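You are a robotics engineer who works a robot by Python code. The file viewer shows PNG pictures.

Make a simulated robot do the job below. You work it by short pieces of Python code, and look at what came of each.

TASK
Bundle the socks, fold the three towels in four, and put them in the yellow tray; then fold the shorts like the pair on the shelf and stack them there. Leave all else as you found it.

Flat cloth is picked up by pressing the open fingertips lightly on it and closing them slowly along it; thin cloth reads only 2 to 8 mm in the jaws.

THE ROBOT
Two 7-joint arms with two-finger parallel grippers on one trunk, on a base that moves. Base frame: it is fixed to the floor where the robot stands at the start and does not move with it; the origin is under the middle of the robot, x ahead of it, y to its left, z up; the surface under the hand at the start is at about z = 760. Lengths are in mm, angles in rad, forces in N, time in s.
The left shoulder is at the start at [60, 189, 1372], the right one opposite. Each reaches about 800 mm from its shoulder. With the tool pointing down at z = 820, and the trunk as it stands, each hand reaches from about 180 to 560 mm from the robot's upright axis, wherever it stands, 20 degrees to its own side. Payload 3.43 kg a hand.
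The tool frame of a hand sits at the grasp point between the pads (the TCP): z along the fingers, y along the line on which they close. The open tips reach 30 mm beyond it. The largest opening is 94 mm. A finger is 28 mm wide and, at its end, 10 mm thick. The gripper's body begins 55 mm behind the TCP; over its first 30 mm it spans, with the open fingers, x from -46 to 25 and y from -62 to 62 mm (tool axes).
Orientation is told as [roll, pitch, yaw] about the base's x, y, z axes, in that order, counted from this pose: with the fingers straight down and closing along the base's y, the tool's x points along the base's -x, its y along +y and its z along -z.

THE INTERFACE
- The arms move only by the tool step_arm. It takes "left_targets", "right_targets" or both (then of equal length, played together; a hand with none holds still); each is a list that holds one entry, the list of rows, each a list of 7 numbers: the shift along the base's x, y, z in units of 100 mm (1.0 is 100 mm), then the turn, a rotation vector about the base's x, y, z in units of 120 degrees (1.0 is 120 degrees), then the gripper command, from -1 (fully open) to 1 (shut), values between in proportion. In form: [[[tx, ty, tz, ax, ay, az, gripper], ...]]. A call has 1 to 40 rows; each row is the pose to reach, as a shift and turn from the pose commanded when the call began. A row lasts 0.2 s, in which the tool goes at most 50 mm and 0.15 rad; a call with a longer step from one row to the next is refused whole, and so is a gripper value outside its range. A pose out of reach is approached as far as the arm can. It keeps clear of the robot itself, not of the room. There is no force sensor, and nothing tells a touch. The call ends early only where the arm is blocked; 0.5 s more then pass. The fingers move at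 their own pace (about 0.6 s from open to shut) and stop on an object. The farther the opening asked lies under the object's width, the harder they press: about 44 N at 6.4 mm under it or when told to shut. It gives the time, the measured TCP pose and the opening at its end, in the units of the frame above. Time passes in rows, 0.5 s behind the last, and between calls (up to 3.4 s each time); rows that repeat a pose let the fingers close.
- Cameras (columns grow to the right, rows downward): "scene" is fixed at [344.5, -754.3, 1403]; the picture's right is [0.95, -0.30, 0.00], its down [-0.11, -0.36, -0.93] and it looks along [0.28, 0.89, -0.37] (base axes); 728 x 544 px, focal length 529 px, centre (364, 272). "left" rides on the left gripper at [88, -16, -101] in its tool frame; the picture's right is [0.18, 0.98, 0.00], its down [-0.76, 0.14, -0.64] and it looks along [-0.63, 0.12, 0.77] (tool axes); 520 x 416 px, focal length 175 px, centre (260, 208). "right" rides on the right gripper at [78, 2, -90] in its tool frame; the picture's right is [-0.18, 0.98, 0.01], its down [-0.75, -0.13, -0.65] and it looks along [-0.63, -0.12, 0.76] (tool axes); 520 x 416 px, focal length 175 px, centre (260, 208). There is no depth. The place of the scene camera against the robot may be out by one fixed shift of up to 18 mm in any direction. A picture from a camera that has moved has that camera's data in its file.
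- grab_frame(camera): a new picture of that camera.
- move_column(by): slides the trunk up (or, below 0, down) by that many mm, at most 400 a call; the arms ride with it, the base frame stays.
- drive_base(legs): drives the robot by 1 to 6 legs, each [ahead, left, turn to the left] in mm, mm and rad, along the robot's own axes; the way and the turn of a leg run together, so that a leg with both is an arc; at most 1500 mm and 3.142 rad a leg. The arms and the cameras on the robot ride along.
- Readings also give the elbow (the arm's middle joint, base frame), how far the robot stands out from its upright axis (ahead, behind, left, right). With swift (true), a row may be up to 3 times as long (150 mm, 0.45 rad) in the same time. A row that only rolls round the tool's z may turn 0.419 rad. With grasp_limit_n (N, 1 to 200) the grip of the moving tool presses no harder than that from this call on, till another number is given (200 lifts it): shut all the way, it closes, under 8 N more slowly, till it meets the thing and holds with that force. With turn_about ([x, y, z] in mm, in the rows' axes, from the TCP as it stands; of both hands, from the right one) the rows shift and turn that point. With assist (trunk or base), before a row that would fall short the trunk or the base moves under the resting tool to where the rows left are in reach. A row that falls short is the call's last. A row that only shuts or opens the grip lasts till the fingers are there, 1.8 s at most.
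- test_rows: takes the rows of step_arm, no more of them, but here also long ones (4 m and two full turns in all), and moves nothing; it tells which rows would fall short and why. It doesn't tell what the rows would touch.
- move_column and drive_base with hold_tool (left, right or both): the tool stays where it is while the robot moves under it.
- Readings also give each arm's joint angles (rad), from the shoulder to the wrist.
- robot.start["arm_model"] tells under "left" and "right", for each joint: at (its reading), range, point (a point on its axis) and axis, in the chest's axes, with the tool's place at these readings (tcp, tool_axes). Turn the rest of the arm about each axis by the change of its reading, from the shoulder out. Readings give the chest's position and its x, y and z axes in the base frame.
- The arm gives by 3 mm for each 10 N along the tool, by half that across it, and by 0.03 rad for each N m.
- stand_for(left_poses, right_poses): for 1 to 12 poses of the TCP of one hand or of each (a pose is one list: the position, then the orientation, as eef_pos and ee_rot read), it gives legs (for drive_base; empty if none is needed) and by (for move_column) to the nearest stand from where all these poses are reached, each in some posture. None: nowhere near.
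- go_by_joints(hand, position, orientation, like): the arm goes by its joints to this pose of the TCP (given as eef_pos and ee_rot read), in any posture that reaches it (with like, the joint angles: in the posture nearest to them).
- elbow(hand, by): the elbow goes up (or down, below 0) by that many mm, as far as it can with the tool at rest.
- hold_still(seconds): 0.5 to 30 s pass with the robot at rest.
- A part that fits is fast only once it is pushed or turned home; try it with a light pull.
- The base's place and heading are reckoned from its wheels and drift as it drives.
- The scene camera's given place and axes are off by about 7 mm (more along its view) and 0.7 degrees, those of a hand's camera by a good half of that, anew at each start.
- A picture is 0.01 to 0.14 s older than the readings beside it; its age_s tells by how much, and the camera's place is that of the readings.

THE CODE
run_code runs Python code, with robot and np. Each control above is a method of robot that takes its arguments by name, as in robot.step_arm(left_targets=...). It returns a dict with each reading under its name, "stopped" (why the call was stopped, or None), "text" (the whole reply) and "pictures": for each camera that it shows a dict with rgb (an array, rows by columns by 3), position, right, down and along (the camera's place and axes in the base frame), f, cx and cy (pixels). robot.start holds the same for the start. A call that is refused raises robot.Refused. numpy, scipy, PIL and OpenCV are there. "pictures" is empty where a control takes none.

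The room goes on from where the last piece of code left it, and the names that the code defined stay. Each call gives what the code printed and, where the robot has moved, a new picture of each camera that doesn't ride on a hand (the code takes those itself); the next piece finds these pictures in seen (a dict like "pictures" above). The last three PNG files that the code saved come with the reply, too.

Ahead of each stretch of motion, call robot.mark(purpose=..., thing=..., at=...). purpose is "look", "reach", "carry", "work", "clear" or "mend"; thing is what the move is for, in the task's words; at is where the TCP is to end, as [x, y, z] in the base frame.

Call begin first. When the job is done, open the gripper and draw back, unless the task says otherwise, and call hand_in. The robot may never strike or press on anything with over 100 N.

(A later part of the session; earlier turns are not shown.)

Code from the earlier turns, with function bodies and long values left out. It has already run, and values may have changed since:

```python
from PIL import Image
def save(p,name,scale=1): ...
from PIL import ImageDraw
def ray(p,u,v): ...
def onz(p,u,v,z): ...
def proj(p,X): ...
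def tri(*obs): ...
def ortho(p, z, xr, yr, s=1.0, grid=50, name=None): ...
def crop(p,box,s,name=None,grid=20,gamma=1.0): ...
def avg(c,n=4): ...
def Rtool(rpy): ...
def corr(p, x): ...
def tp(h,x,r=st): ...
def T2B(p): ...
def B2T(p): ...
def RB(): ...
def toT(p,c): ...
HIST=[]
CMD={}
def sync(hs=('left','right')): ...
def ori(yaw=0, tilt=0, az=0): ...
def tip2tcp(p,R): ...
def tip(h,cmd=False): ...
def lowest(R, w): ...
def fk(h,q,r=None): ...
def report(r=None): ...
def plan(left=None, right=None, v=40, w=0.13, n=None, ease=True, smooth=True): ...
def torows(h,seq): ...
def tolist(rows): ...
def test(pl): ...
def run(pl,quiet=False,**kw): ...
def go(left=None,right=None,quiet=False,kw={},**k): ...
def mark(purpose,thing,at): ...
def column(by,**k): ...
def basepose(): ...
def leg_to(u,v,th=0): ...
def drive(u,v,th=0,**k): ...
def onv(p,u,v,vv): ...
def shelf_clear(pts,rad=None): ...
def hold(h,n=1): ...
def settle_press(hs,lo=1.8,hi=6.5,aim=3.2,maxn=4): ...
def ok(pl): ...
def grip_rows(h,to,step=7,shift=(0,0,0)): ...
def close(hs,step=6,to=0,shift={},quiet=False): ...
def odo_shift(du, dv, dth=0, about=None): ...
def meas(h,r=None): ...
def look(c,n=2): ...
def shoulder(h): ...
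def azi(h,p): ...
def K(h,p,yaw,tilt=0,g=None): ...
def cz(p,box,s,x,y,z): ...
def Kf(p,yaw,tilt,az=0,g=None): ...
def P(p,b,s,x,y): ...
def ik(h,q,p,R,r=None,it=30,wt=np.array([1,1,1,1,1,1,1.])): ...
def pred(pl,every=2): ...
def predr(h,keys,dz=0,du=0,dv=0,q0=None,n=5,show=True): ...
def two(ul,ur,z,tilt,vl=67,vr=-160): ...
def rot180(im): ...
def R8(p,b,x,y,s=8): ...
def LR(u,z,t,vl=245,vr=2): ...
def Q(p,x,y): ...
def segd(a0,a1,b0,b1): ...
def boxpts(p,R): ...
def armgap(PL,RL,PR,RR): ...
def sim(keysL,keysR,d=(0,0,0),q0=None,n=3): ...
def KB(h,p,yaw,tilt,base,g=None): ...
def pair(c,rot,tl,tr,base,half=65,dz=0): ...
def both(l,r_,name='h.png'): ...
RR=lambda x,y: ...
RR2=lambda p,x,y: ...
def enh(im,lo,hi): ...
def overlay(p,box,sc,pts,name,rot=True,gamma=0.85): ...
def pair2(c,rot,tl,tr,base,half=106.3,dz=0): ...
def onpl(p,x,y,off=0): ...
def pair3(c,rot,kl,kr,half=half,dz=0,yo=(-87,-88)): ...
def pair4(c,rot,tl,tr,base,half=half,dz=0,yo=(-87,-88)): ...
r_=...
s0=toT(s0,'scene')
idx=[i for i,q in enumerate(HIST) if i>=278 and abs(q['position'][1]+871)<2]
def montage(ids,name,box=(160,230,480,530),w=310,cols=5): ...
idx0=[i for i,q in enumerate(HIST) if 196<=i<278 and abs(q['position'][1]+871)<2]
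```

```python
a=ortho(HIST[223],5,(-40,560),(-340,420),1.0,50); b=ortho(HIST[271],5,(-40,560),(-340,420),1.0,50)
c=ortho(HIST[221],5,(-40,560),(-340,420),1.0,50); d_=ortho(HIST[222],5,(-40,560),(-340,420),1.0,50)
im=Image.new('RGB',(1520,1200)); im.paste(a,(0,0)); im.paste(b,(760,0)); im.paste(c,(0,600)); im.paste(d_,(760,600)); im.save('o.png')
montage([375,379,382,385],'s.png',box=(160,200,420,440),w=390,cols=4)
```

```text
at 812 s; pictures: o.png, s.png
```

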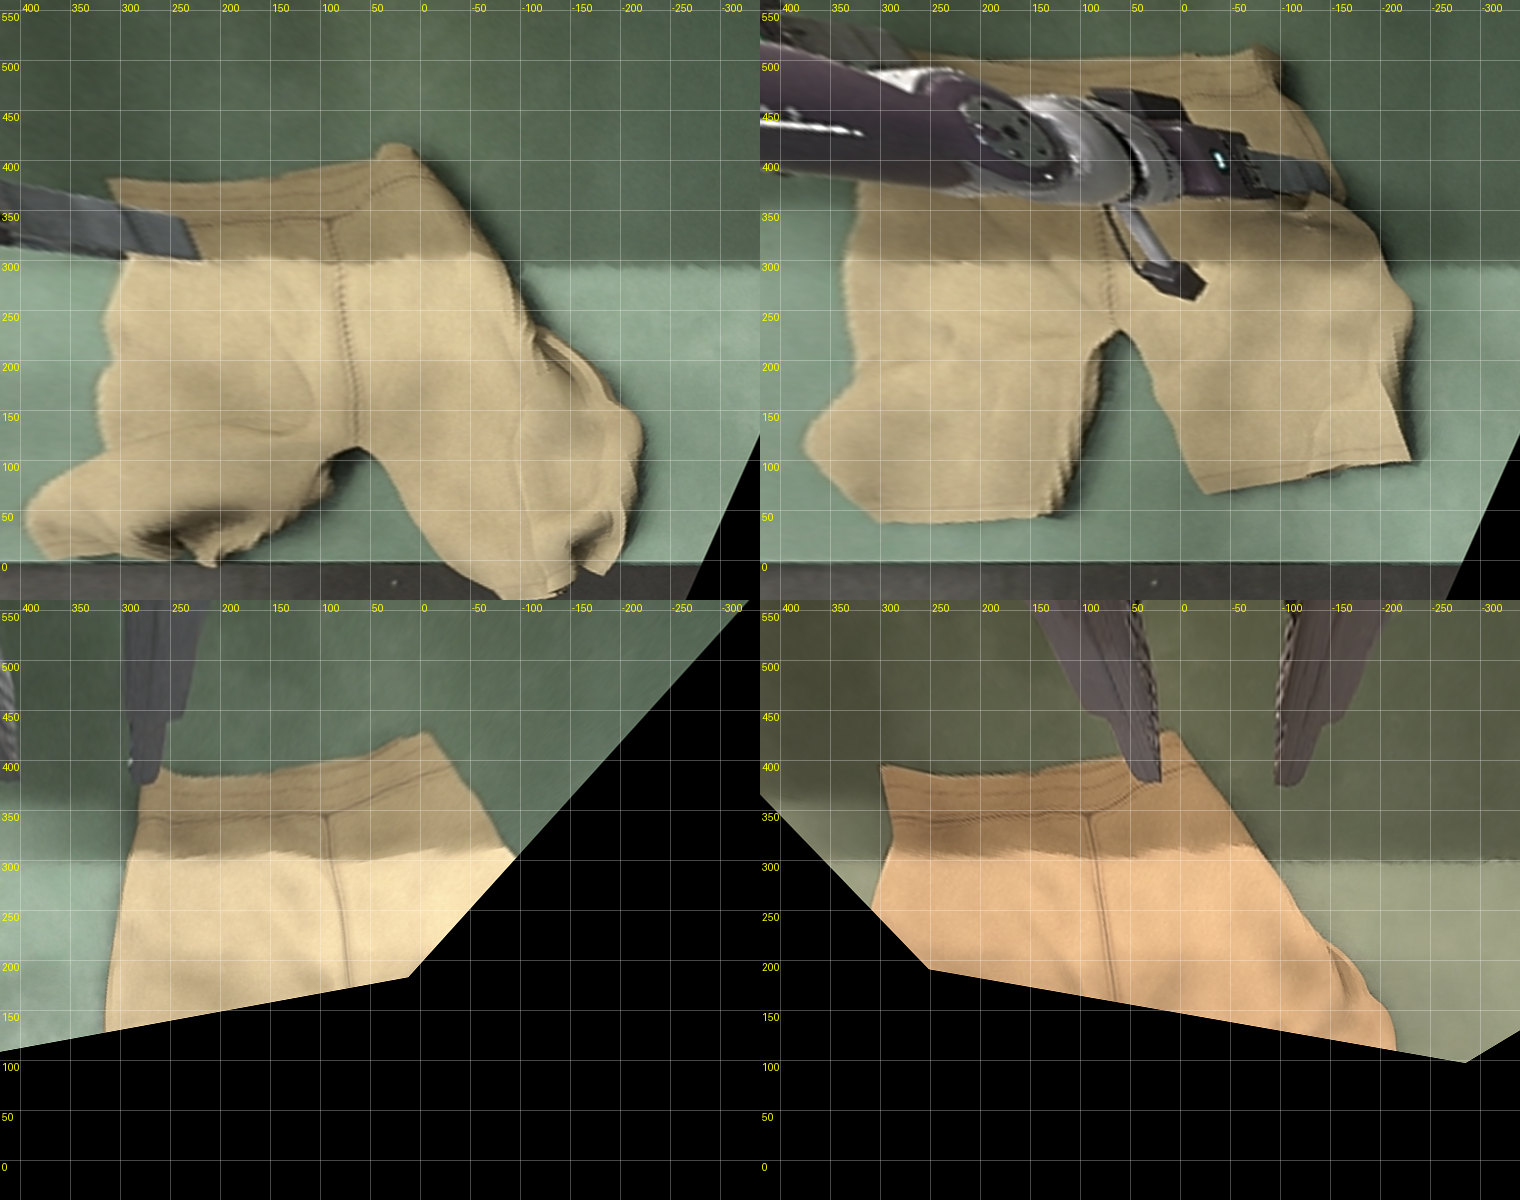

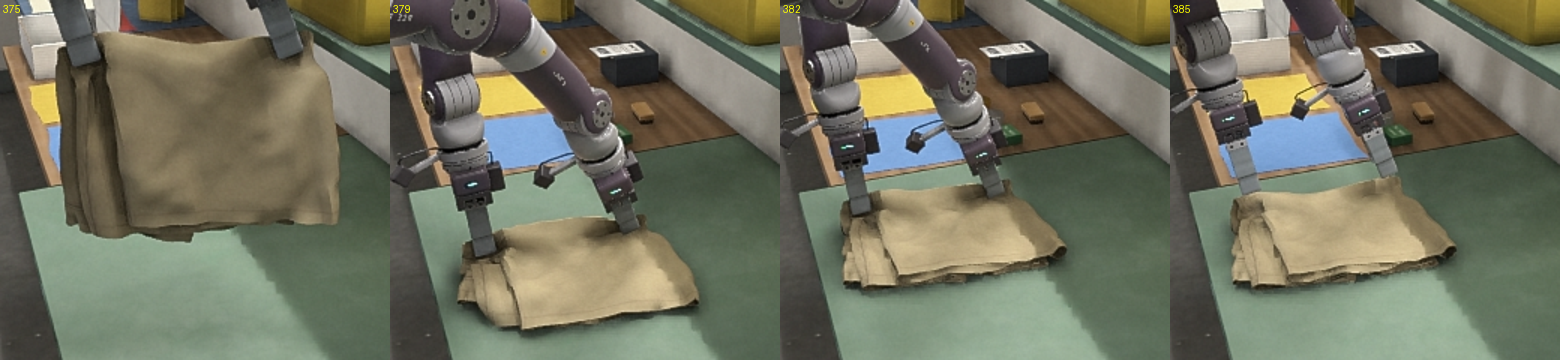

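```python
sc=toT(avg('scene',8),'scene'); crop(sc,(290,310,360,400),13,'s.png',grid=10,gamma=0.75)
for z in (3,12): print(onz(sc,341,367.5,z).round(),onz(sc,335,372,z).round())
Image.fromarray(r_['rgb']).rotate(180).crop((320,140,420,290)).resize((800,1200),Image.BICUBIC).save('a.png')
```

```text
[327.  96.   3.] [307.  84.   3.]
[321.  83.  12.] [302.  71.  12.]
at 812 s; pictures: s.png, a.png
```

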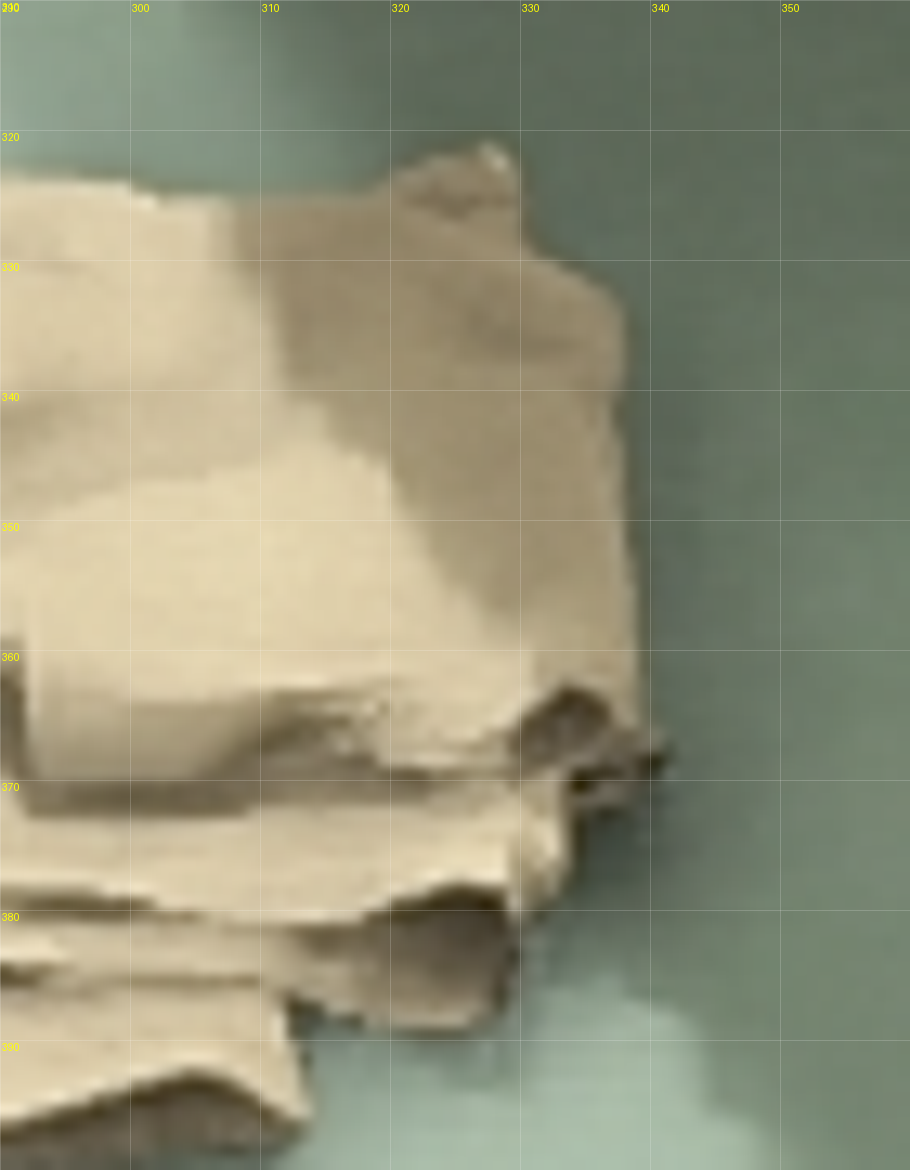

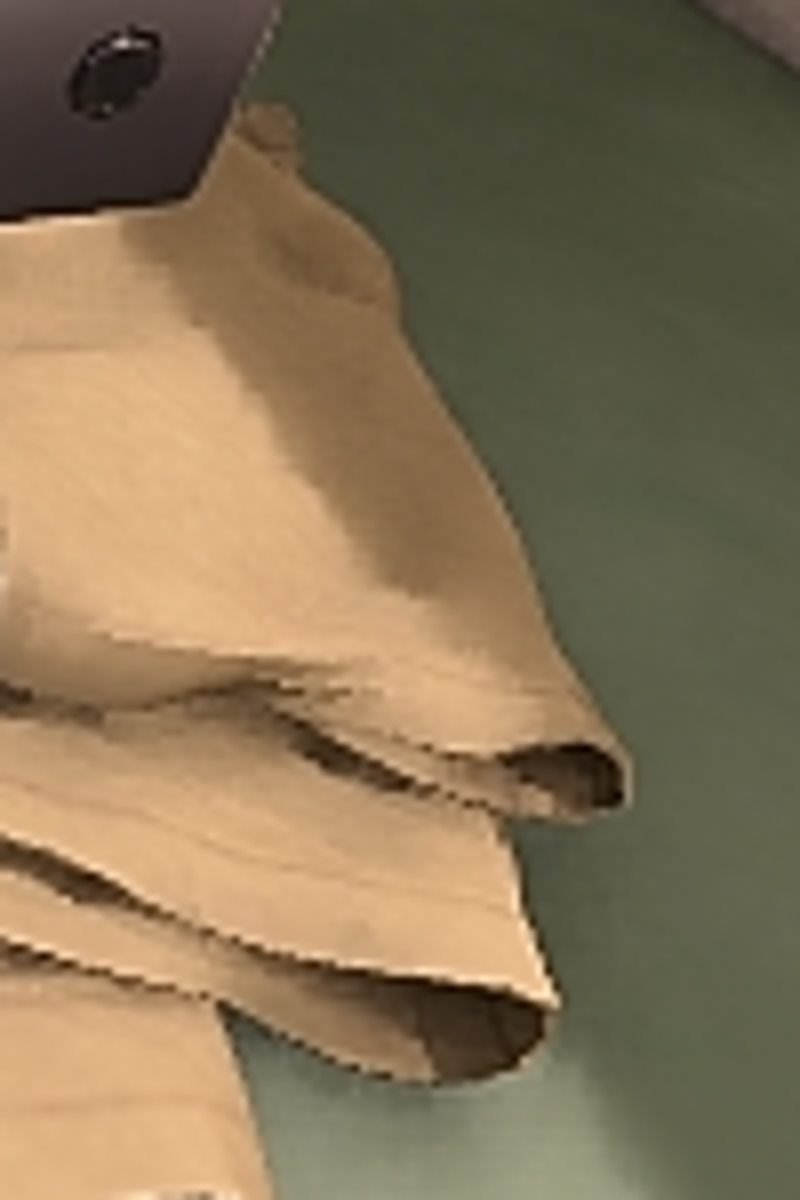

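```python
def RP(x,y,box=(320,140),s=8): return (520-(box[0]+x/s),416-(box[1]+y/s))
print('O right',tri((sc,337.3,366),(r_,*RP(628,780))))
print('O top',tri((sc,334,362.7),(r_,*RP(590,742))))
print('O bottom',tri((sc,334,369),(r_,*RP(585,820))))
print('I top',tri((sc,329,378.5),(r_,*RP(557,1003))))
print('I bottom',tri((sc,325,389.3),(r_,*RP(460,1085))))
print('I band',tri((sc,313.8,396),(r_,520-888/2.5,416-736/2.5)))
print('band c',tri((sc,247.5,404),(r_,520-590/2.5,416-722/2.5)))
```

```text
O right (array([304.1,  60.7,  33.9]), [1.4, 1.4])
O top (array([297.9,  65.8,  39.4]), [0.1, 0.1])
O bottom (array([294.6,  56.3,  31.1]), [1.4, 1.4])
I top (array([273.4,  31.5,  26.9]), [1.3, 1.3])
I bottom (array([264.2,  27. ,   8.1]), [4.1, 4.1])
I band (array([232.1,  13.8,   4.5]), [0.3, 0.3])
band c (array([100.9,  37.7,   6.6]), [1.5, 1.5])
at 812 s; pictures: none, as the robot has not moved
```

```python
keys=[K('right',(235,58,78),76,2,36),K('right',(297,73,56),71,2,36)]
pl=plan(right=keys,v=[36,26],w=0.1); pred(pl)
pl2=plan(right=keys+[K('right',(299,76,29),71,2,36)],v=[36,26,12],w=0.1); pred(pl2)
if ok(pl2):
    mark('reach','shorts',(299,76,59))
    run(pl)
    r_=look('right',3)
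    Image.fromarray(r_['rgb']).rotate(180).crop((110,150,410,400)).resize((1350,1125),Image.BICUBIC).save('a.png')
    sc=toT(avg('scene',4),'scene'); crop(sc,(270,300,370,410),10,'s.png',grid=10,gamma=0.8)
```

```text
right shelf [183, 152, 116, 84, 59, 44, 37, 36] res 0 j6 [0.05, 0.28, 0.51, 0.65] q end [-0.25  1.27  0.3   0.85  0.    0.69 -0.99]
right shelf [182, 150, 113, 80, 54, 37, 36, 42, 48, 51] res 0 j6 [0.05, 0.29, 0.53, 0.69, 0.69] q end [-0.25  1.37  0.27  0.77  0.    0.69 -0.99]
10 rows: every row is in reach
left tip [129.9 279.6  39.4] err [-0.1 -0.3 -0.6] [-0.005 -0.    -0.002] open 6.0 elbow [ 41. 292. 534.] shelf 220 q [-0.12  0.67  1.    1.63 -0.01 -0.58 -0.22]
right tip [297.2  73.9  55.4] err [ 0.1  0.9 -0.6] [-0.    -0.001  0.005] open 36.1 elbow [ 88.  21. 472.] shelf 37 q [-0.25  1.23  0.37  0.81 -0.    0.69 -0.99]
t 814.7 base [-273.  134.] 0.001 shoulder z 458
at 815 s; pictures: scene, a.png, s.png
```

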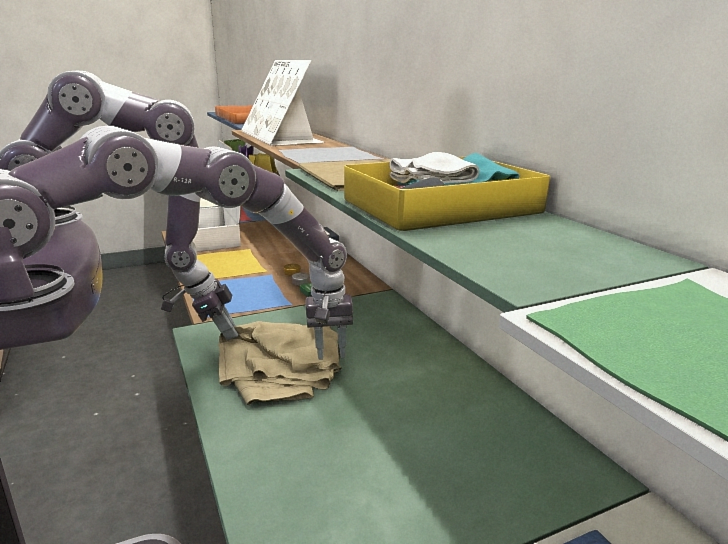

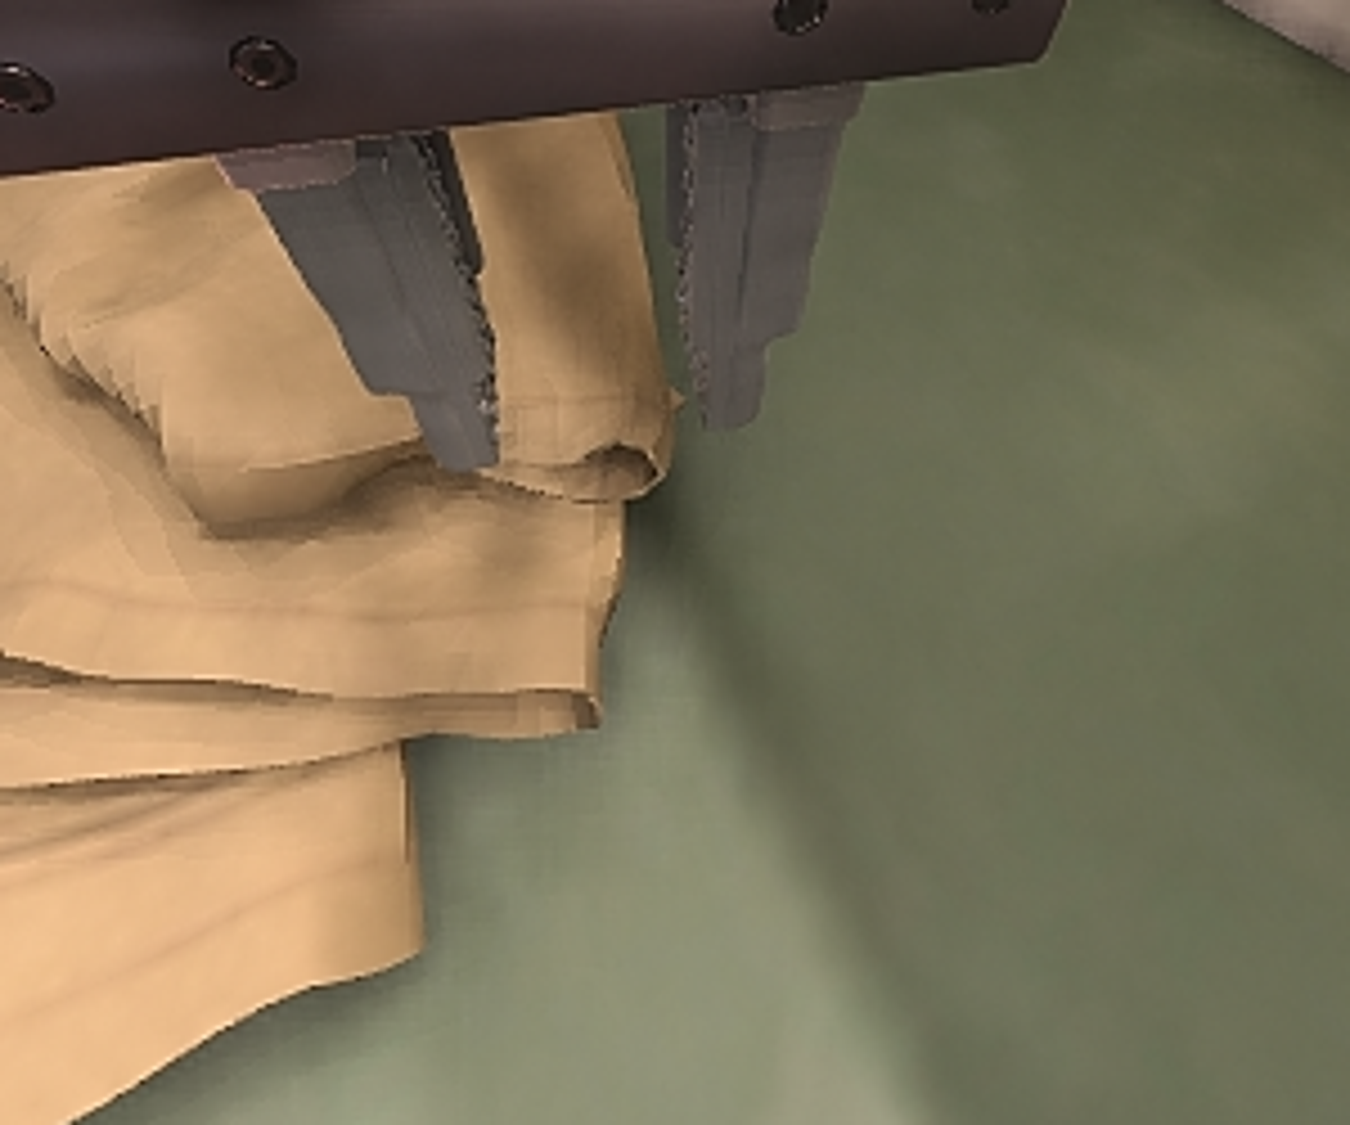

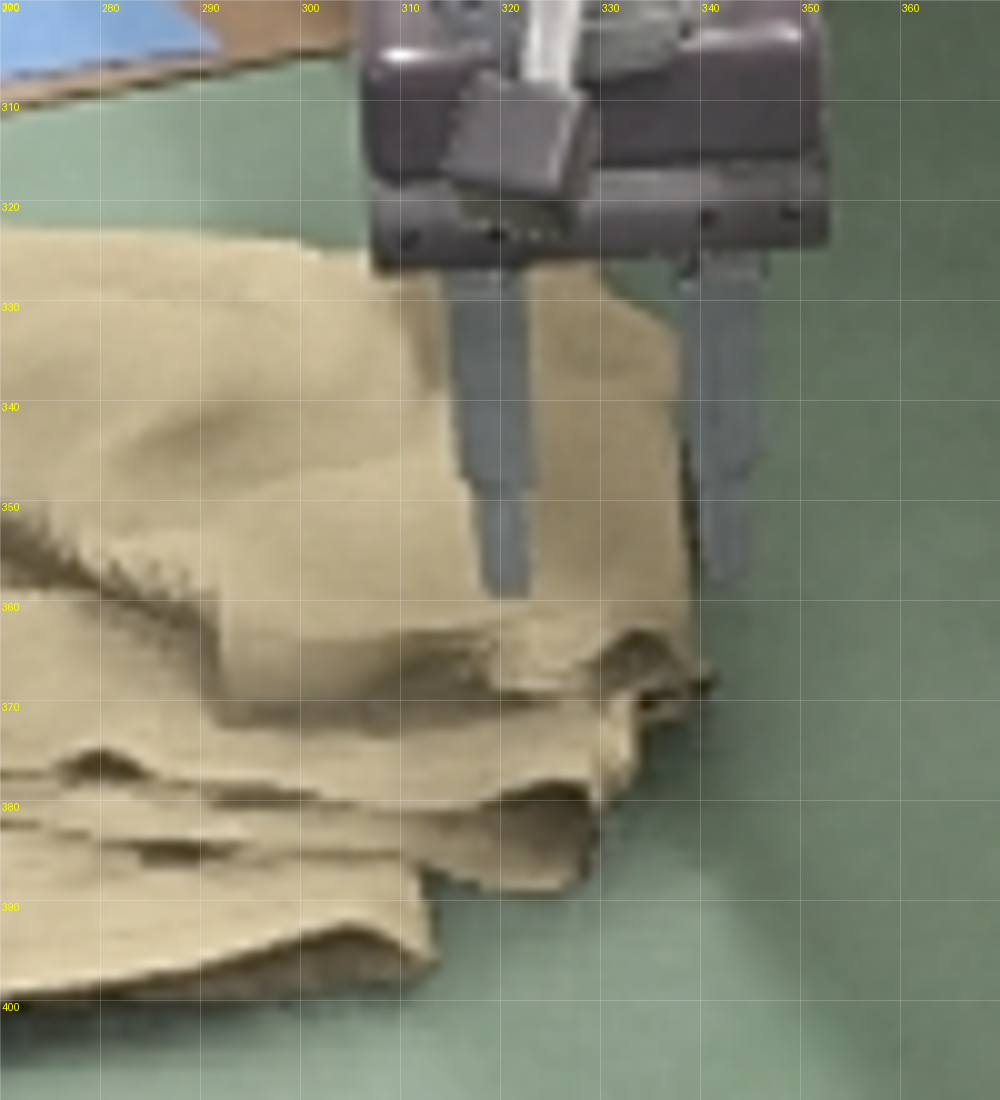

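```python
r0=HIST[-2]; print(r0['position'])
R1=lambda x,y: RP(x,y,(110,150),4.5)
print('O',tri((r0,*RP(628,780)),(r_,*R1(660,470)),(sc,337.3,366)))
print('O top',tri((r0,*RP(590,742)),(r_,*R1(620,445)),(sc,334,362.7)))
print('I top',tri((r0,*RP(557,1003)),(r_,*R1(588,692)),(sc,329,378.5)))
print('I side',tri((r0,*RP(540,1050)),(r_,*R1(600,722)),(sc,328.5,385)))
print('O band',tri((r_,*R1(685,400)),(sc,341.3,367.5)))
go(right=[K('right',(300,76,30),71,2,36)],v=12,w=0.1)
r_=look('right',3)
Image.fromarray(r_['rgb']).rotate(180).crop((110,150,410,400)).resize((1350,1125),Image.BICUBIC).save('a.png')
sc=toT(avg('scene',4),'scene'); crop(sc,(270,300,370,410),10,'s.png',grid=10,gamma=0.8)
```

```text
[ 98.654 -27.069 201.524]
O (array([304.6,  60.8,  33.6]), [1.3, 0.6, 1.6])
O top (array([298.8,  66.6,  38.9]), [0.3, 0.5, 0.6])
I top (array([274.5,  32. ,  26.1]), [1.1, 0.8, 1.7])
I side (array([274.2,  28.7,  14.9]), [3.8, 1.4, 4.9])
O band (array([324.1,  84.6,  10.5]), [1.3, 1.3])
left tip [130.  279.6  39.4] err [ 0.  -0.3 -0.6] [-0.005 -0.    -0.002] open 6.0 elbow [ 41. 293. 534.] shelf 220 q [-0.12  0.67  1.    1.63 -0.01 -0.58 -0.22]
right tip [300.5  76.7  29.5] err [ 0.4  0.7 -0.5] [-0.001 -0.001  0.005] open 36.1 elbow [ 89.  23. 444.] shelf 51 q [-0.25  1.34  0.33  0.73 -0.    0.7  -0.99]
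t 815.7 base [-273.  134.] -0.001 shoulder z 458
at 816 s; pictures: scene, a.png, s.png
```

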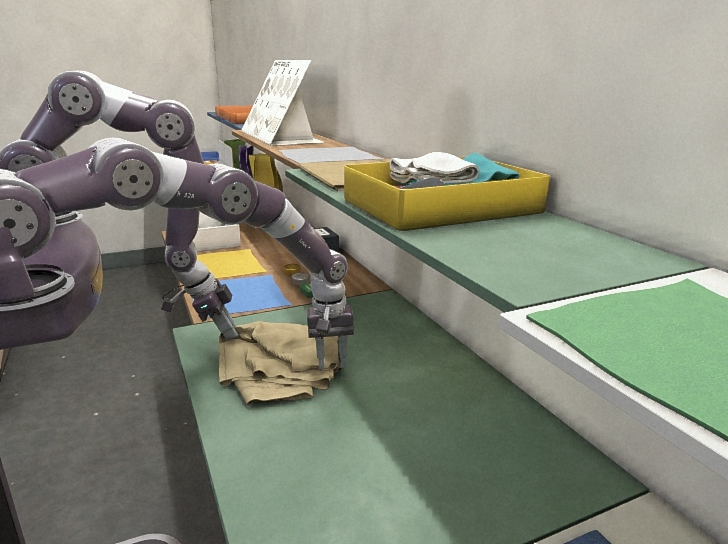

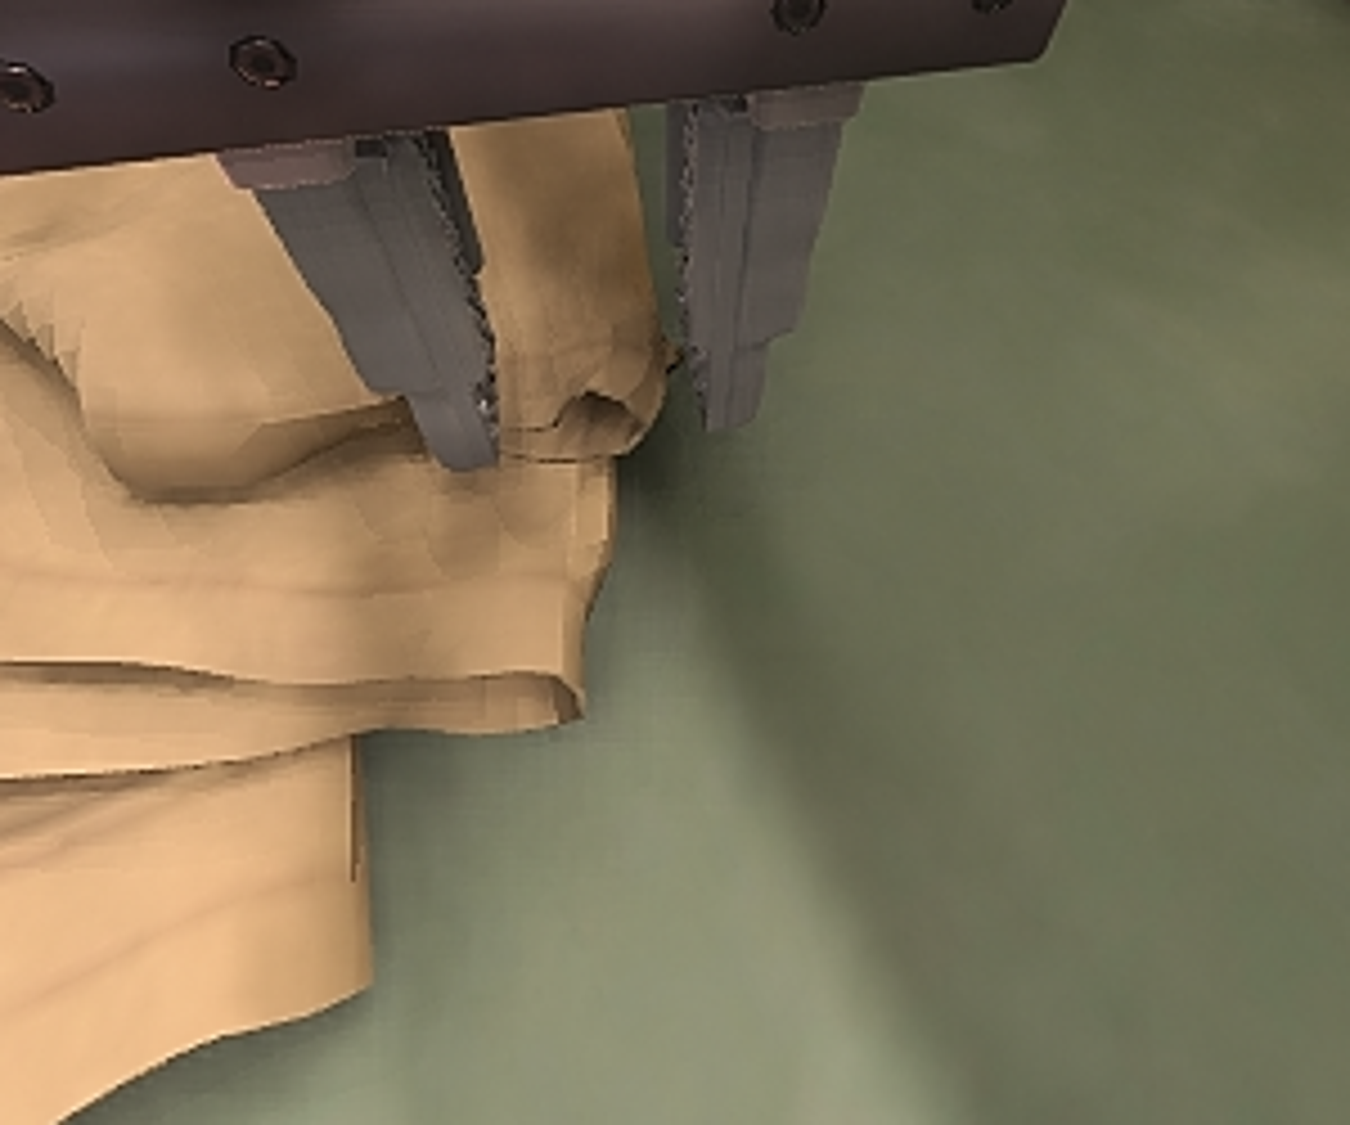

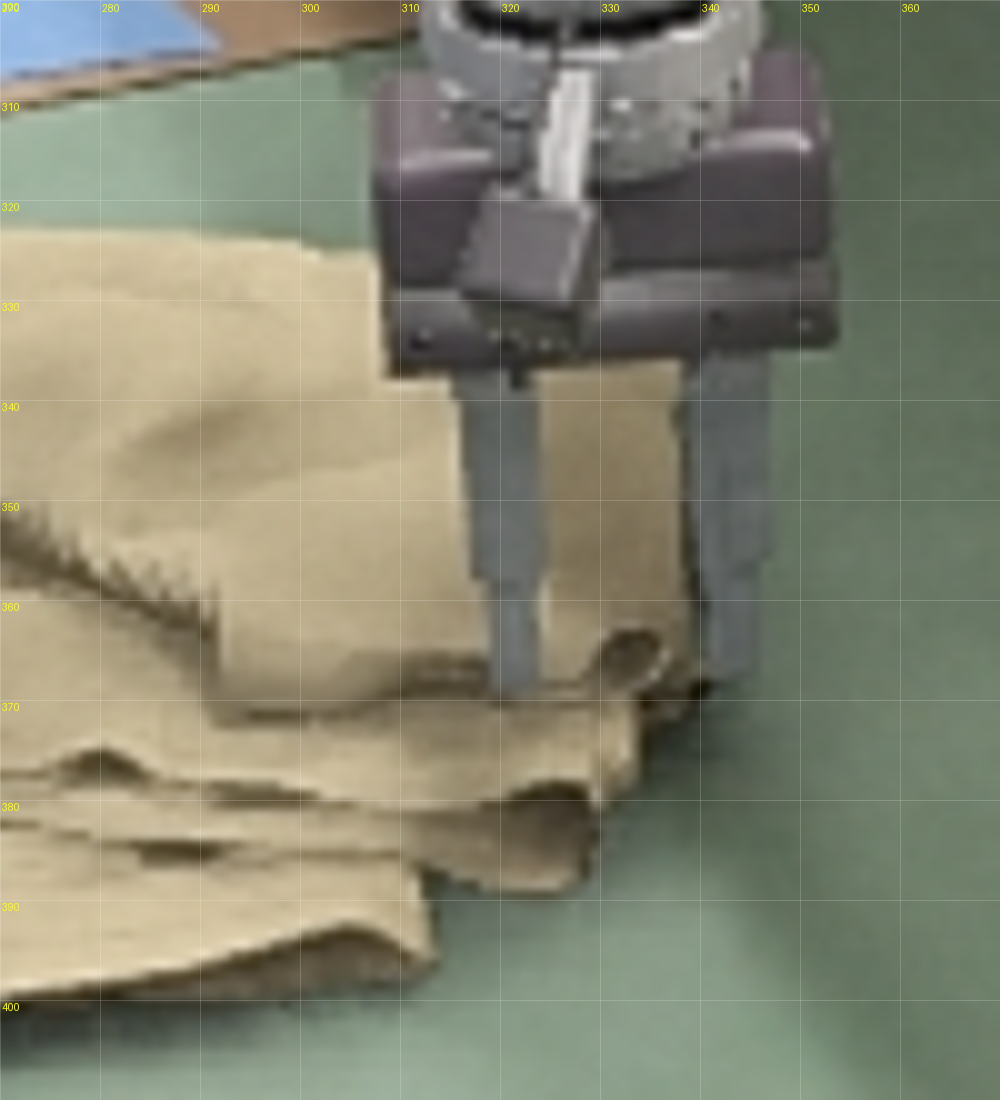

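```python
close(['right'],step=7,shift={'right':(-3,1,-2)})
r_=look('right',3)
Image.fromarray(r_['rgb']).rotate(180).crop((110,150,410,400)).resize((1350,1125),Image.BICUBIC).save('a.png')
sc=toT(avg('scene',4),'scene'); crop(sc,(270,300,370,410),10,'s.png',grid=10,gamma=0.8)
```

```text
left tip [130.  279.6  39.4] err [ 0.  -0.3 -0.6] [-0.005 -0.    -0.002] open 6.0 elbow [ 41. 293. 534.] shelf 220 q [-0.12  0.67  1.    1.63 -0.01 -0.58 -0.22]
right tip [297.1  78.4  27.9] err [ 0.   1.3 -0.1] [ 0.    -0.004  0.005] open 2.3 elbow [ 89.  24. 445.] shelf 54 q [-0.26  1.33  0.34  0.74 -0.    0.68 -0.98]
t 818.3 base [-273.  134.] -0.001 shoulder z 458
at 818 s; pictures: scene, a.png, s.png
```

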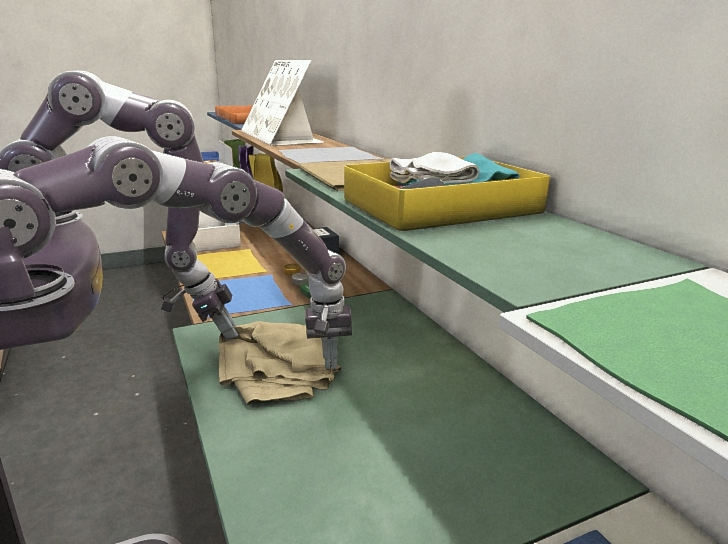

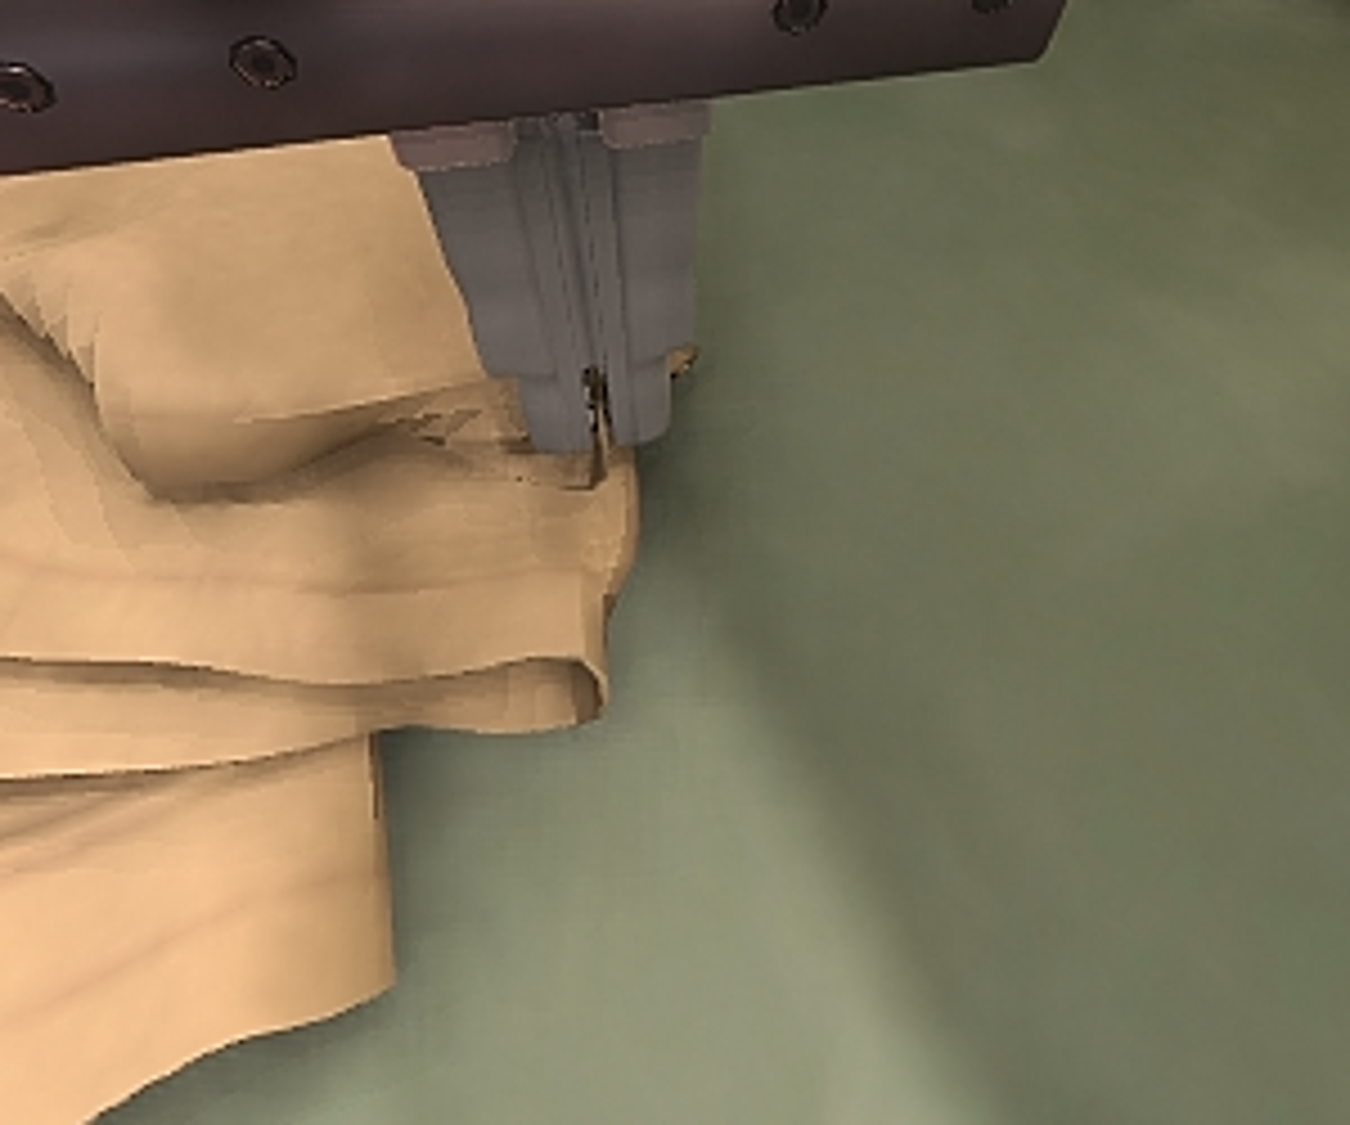

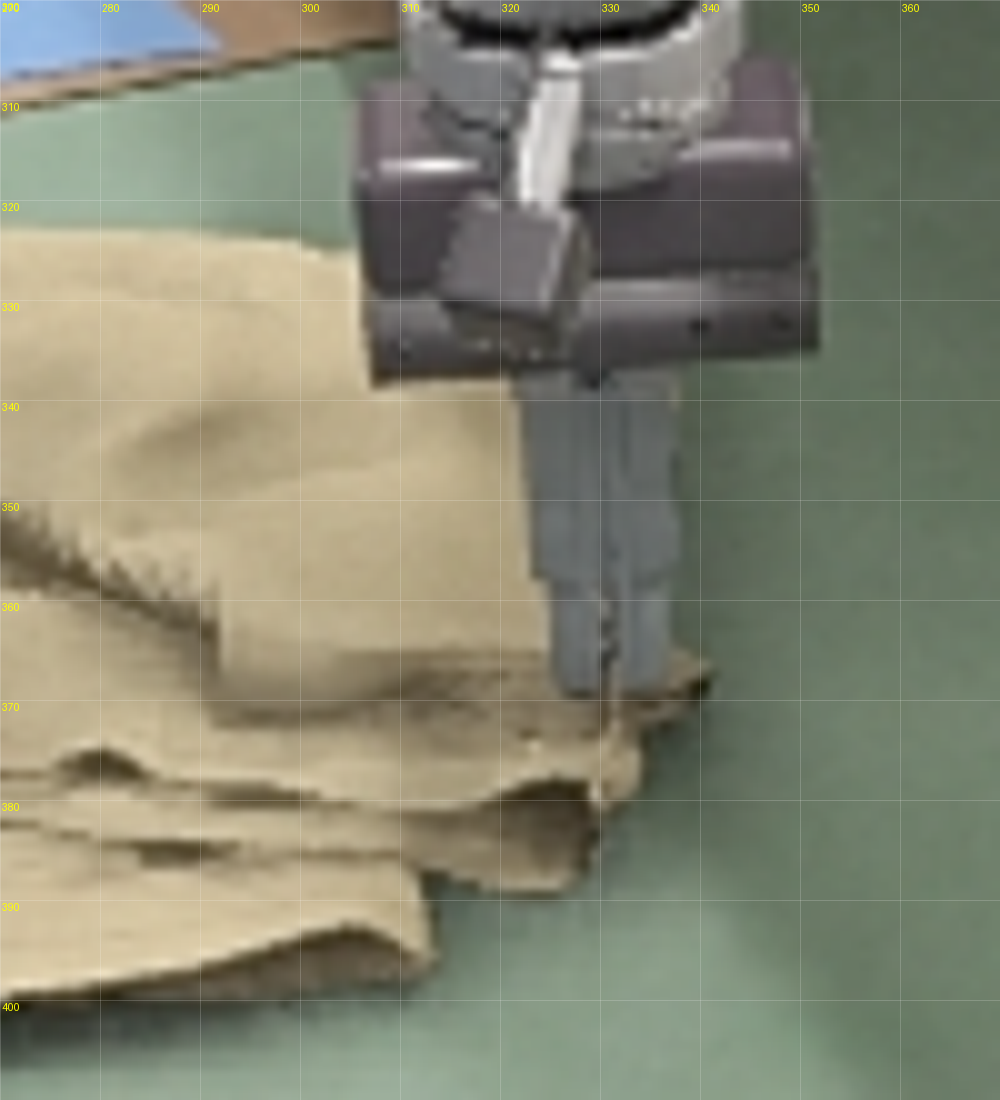

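```python
mark('work','shorts',(273,47,60))
go(right=[K('right',(286,63,37),71,2),K('right',(273,47,31),71,2)],v=10,w=0.1)
r_=look('right',3)
Image.fromarray(r_['rgb']).rotate(180).crop((110,150,410,400)).resize((1350,1125),Image.BICUBIC).save('a.png')
sc=toT(avg('scene',4),'scene'); crop(sc,(270,300,370,410),10,'s.png',grid=10,gamma=0.8)
```

```text
left tip [130.  279.6  39.4] err [ 0.  -0.3 -0.6] [-0.005 -0.    -0.002] open 6.0 elbow [ 41. 293. 534.] shelf 220 q [-0.12  0.67  1.    1.63 -0.01 -0.58 -0.22]
right tip [273.3  47.5  30.9] err [ 0.3  0.6 -0.1] [-0.002 -0.     0.005] open 2.3 elbow [ 86.   9. 472.] shelf 65 q [-0.21  1.18  0.46  0.9  -0.01  0.56 -1.03]
t 820.0 base [-273.  134.] -0.001 shoulder z 458
at 820 s; pictures: scene, a.png, s.png
```

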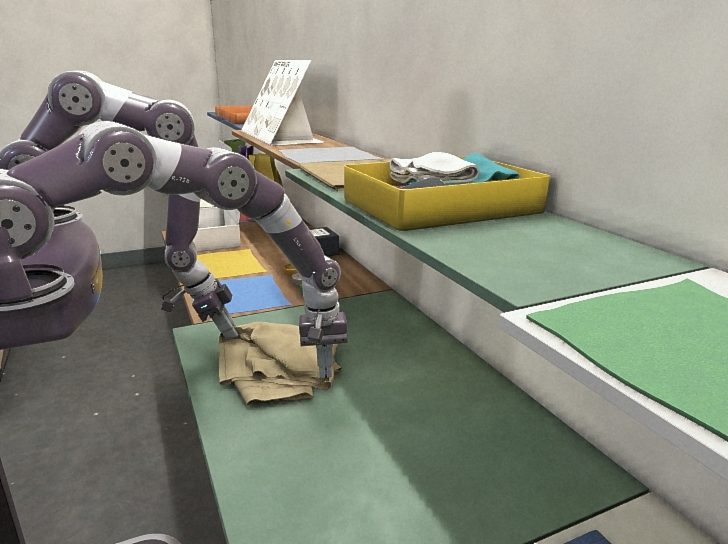

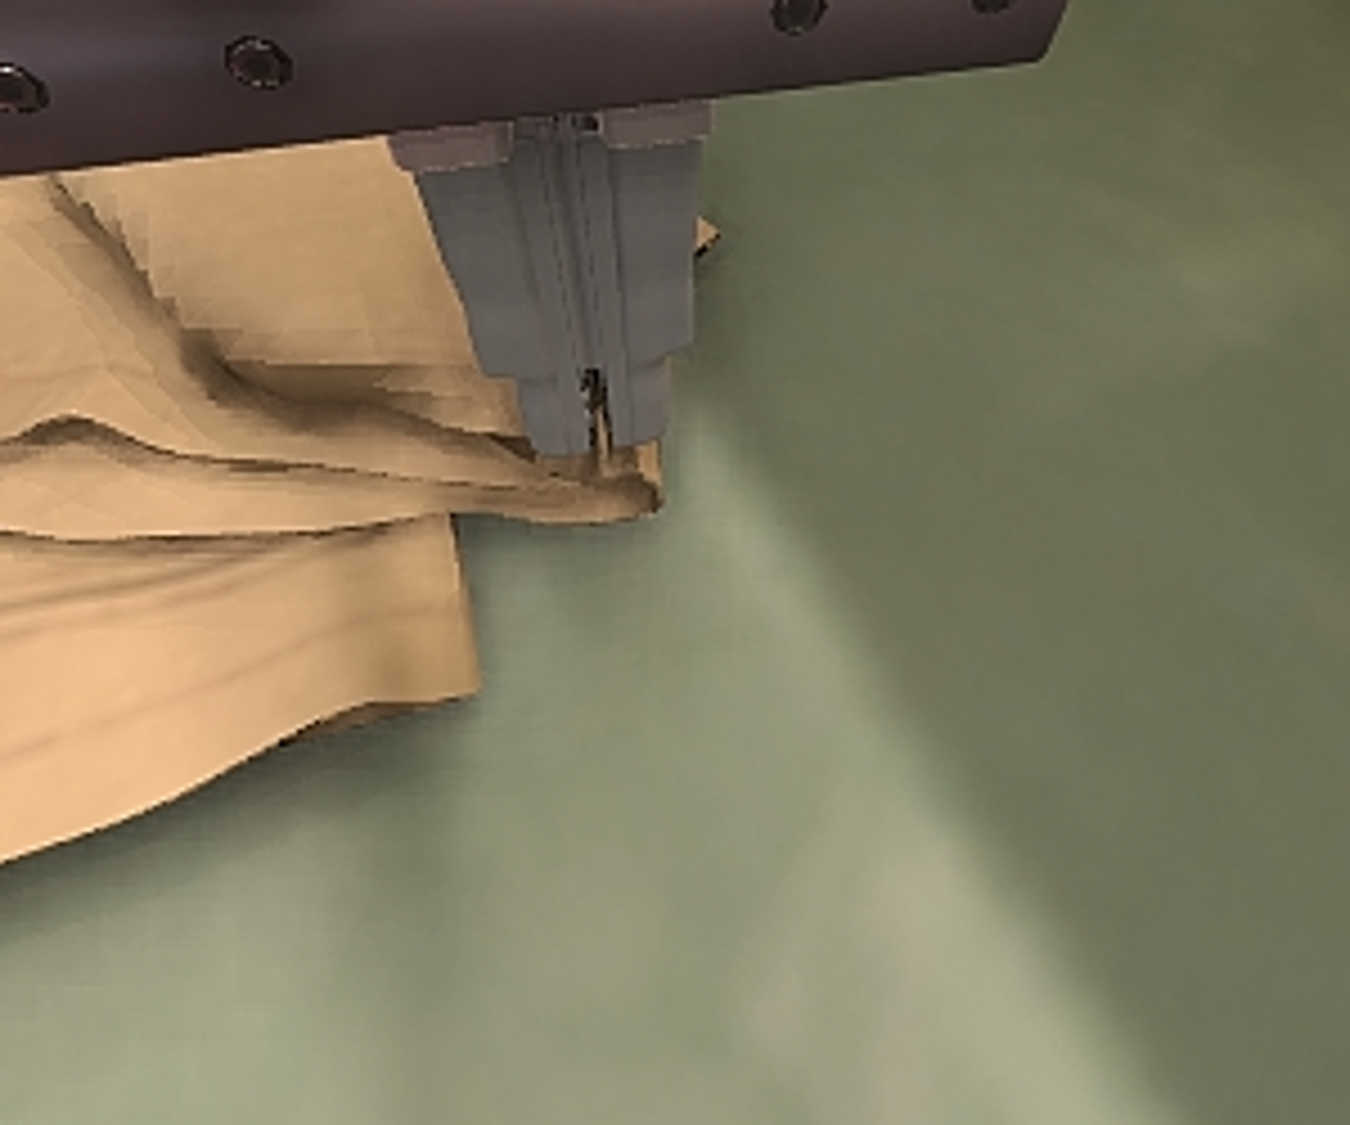

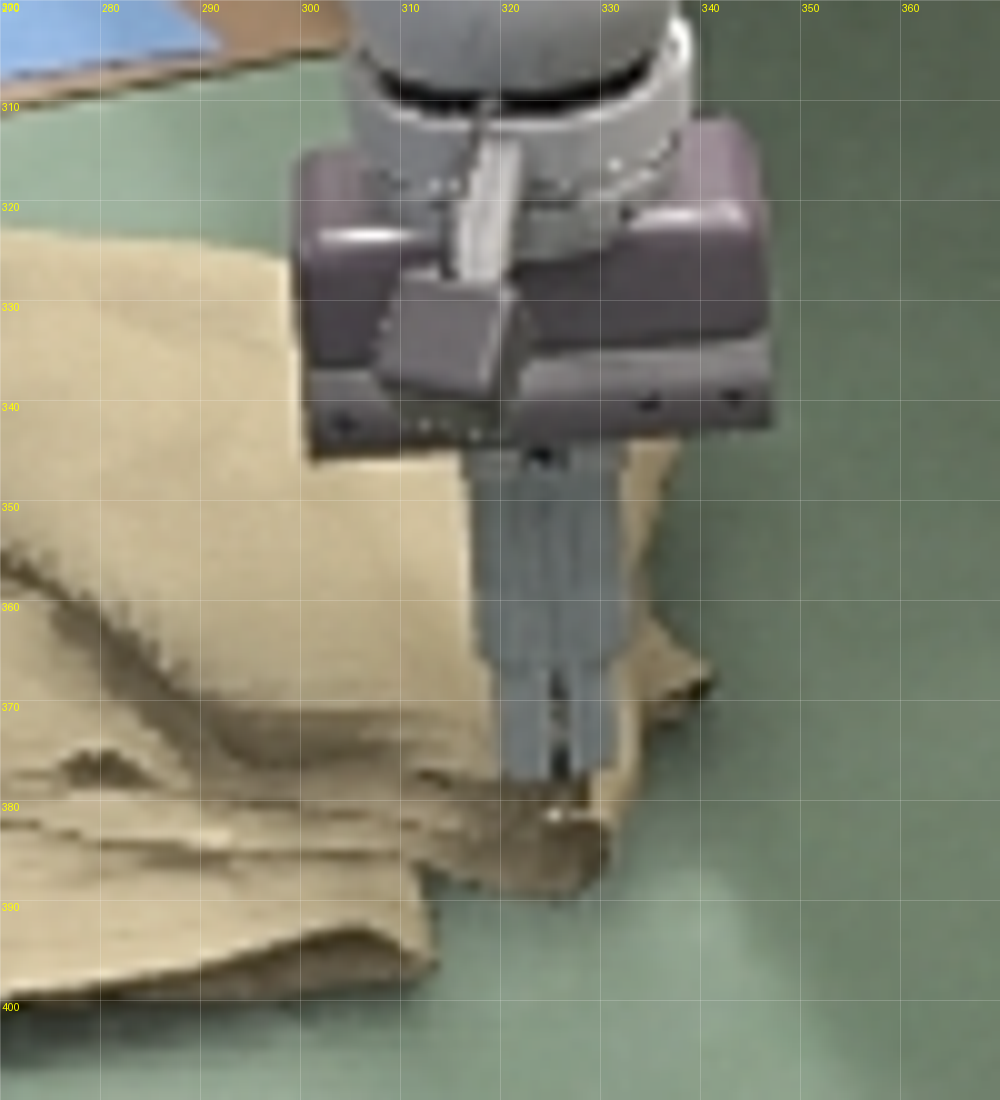

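```python
pr=tip('right',True); pl_=tip('left',True)
kR=[(pr+[6,-2,-1],None,30),(pr+[6,-4,40],None,36),K('right',(245,-70,105),80,4,36),K('right',(215,-150,110),85,5,36),K('right',(215,-150,110),85,5,36)]
kL=[(pl_+[0,0,-6],None,40),(pl_+[-8,4,40],None,44),Kf((170,230,112),15,14,-35,40),Kf((235,130,100),52,12,-55,40),Kf((272,48,62),82,14,-72,40)]
sim(kL,kR)
pl=plan(left=kL,right=kR,v=[12,28,38,38,32],w=0.12); pred(pl)
pl2=plan(left=kL+[Kf((272,46,6),82,14,-72,40)],right=kR+[None],v=[12,28,38,38,32,20],w=0.12)
print(ok(pl2))
```

```text
Traceback (most recent call last):
  File "code274", line 4, in <module>
    sim(kL,kR)
    ~~~^^^^^^^
  File "code162", line 25, in sim
    p1=np.array(k[0],float)-30*k[1][:,2]; sl=Slerp([0,1],Ro.from_matrix(np.array([cur[h][1],k[1]])))
                               ~~~~^^^^^
TypeError: 'NoneType' object is not subscriptable
at 820 s; pictures: none, as the robot has not moved
```

```python
kR=[(k[0],CMD['right'][1] if k[1] is None else k[1],k[2]) for k in kR]
kL=[(k[0],CMD['left'][1] if k[1] is None else k[1],k[2]) for k in kL]
sim(kL+[Kf((272,46,6),82,14,-72,40)],kR+[kR[-1]])
pl=plan(left=kL,right=kR,v=[12,28,38,38,32],w=0.12); pred(pl)
pl2=plan(left=kL+[Kf((272,46,6),82,14,-72,40)],right=kR+[None],v=[12,28,38,38,32,20],w=0.12)
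print(ok(pl2))
```

```text
[130. 280.  34.] [279.  45.  30.] res 0 gap 177 152 shelf 61 qL [-0.1  1.6 -0.  -0.6 -0.2] qR [-0.2  0.9  0.   0.6 -1. ]
[122. 284.  80.] [279.  43.  71.] res 0 gap 180 159 shelf 39 qL [-0.1  1.8 -0.  -0.5 -0.2] qR [-0.2  1.   0.   0.6 -1. ]
[170 230 112] [245 -70 105] res 0 gap 194 156 shelf 43 qL [-0.2  1.9 -0.8 -0.1  1.2] qR [ 0.   1.2  0.   0.4 -1.4]
[235 130 100] [ 215 -150  110] res 192 gap 199 183 shelf 68 qL [-0.4  1.7 -2.7 -0.3  3. ] qR [ 0.2  1.3  0.   0.4 -1.7]
[272  48  62] [ 215 -150  110] res 342 gap 142 112 shelf 58 qL [-0.4  1.2 -2.8 -0.5  3. ] qR [ 0.2  1.3  0.   0.4 -1.7]
[272  46   6] [ 215 -150  110] res 344 gap 147 115 shelf 68 qL [-0.4  1.  -2.8 -0.5  3. ] qR [ 0.2  1.3  0.   0.4 -1.7]
left shelf [217, 217, 221, 236, 235, 226, 209, 191, 173, 157, 144, 129, 115, 101, 88, 76, 68, 62, 59, 58, 58] res 342 j6 [-0.57, -0.57, -0.47, -0.28, -0.15, -0.12, -0.13, -0.24, -0.35, -0.46, -0.52] q end [-0.44  1.48 -0.22  1.21 -2.78 -0.52  3.  ]
right shelf [63, 61, 56, 40, 36, 36, 39, 45, 52, 58, 65, 72, 79, 85, 89, 89, 89, 89, 89, 89, 89] res 0 j6 [0.58, 0.59, 0.6, 0.53, 0.47, 0.42, 0.39, 0.36, 0.36, 0.36, 0.36] q end [ 0.22  0.71  0.67  1.31  0.    0.36 -1.7 ]
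24 rows: left hand would fall short: row 14, 15, 16, 17, 18, 19, 20, 21, 22, 23, 24 (row 14: joint 7 at its end (1 is at the shoulder); short by 23.0 mm and 0.122 rad; no clear posture reaches the last pose from here; it does with the base 100.0 mm ahead and 0.0 to the left; it does with the tool turned by [-0.017, -0.506, 0.105] rad about the base axes; with assist the robot looks for a place from which the rows are in reach)
False
at 820 s; pictures: scene
```

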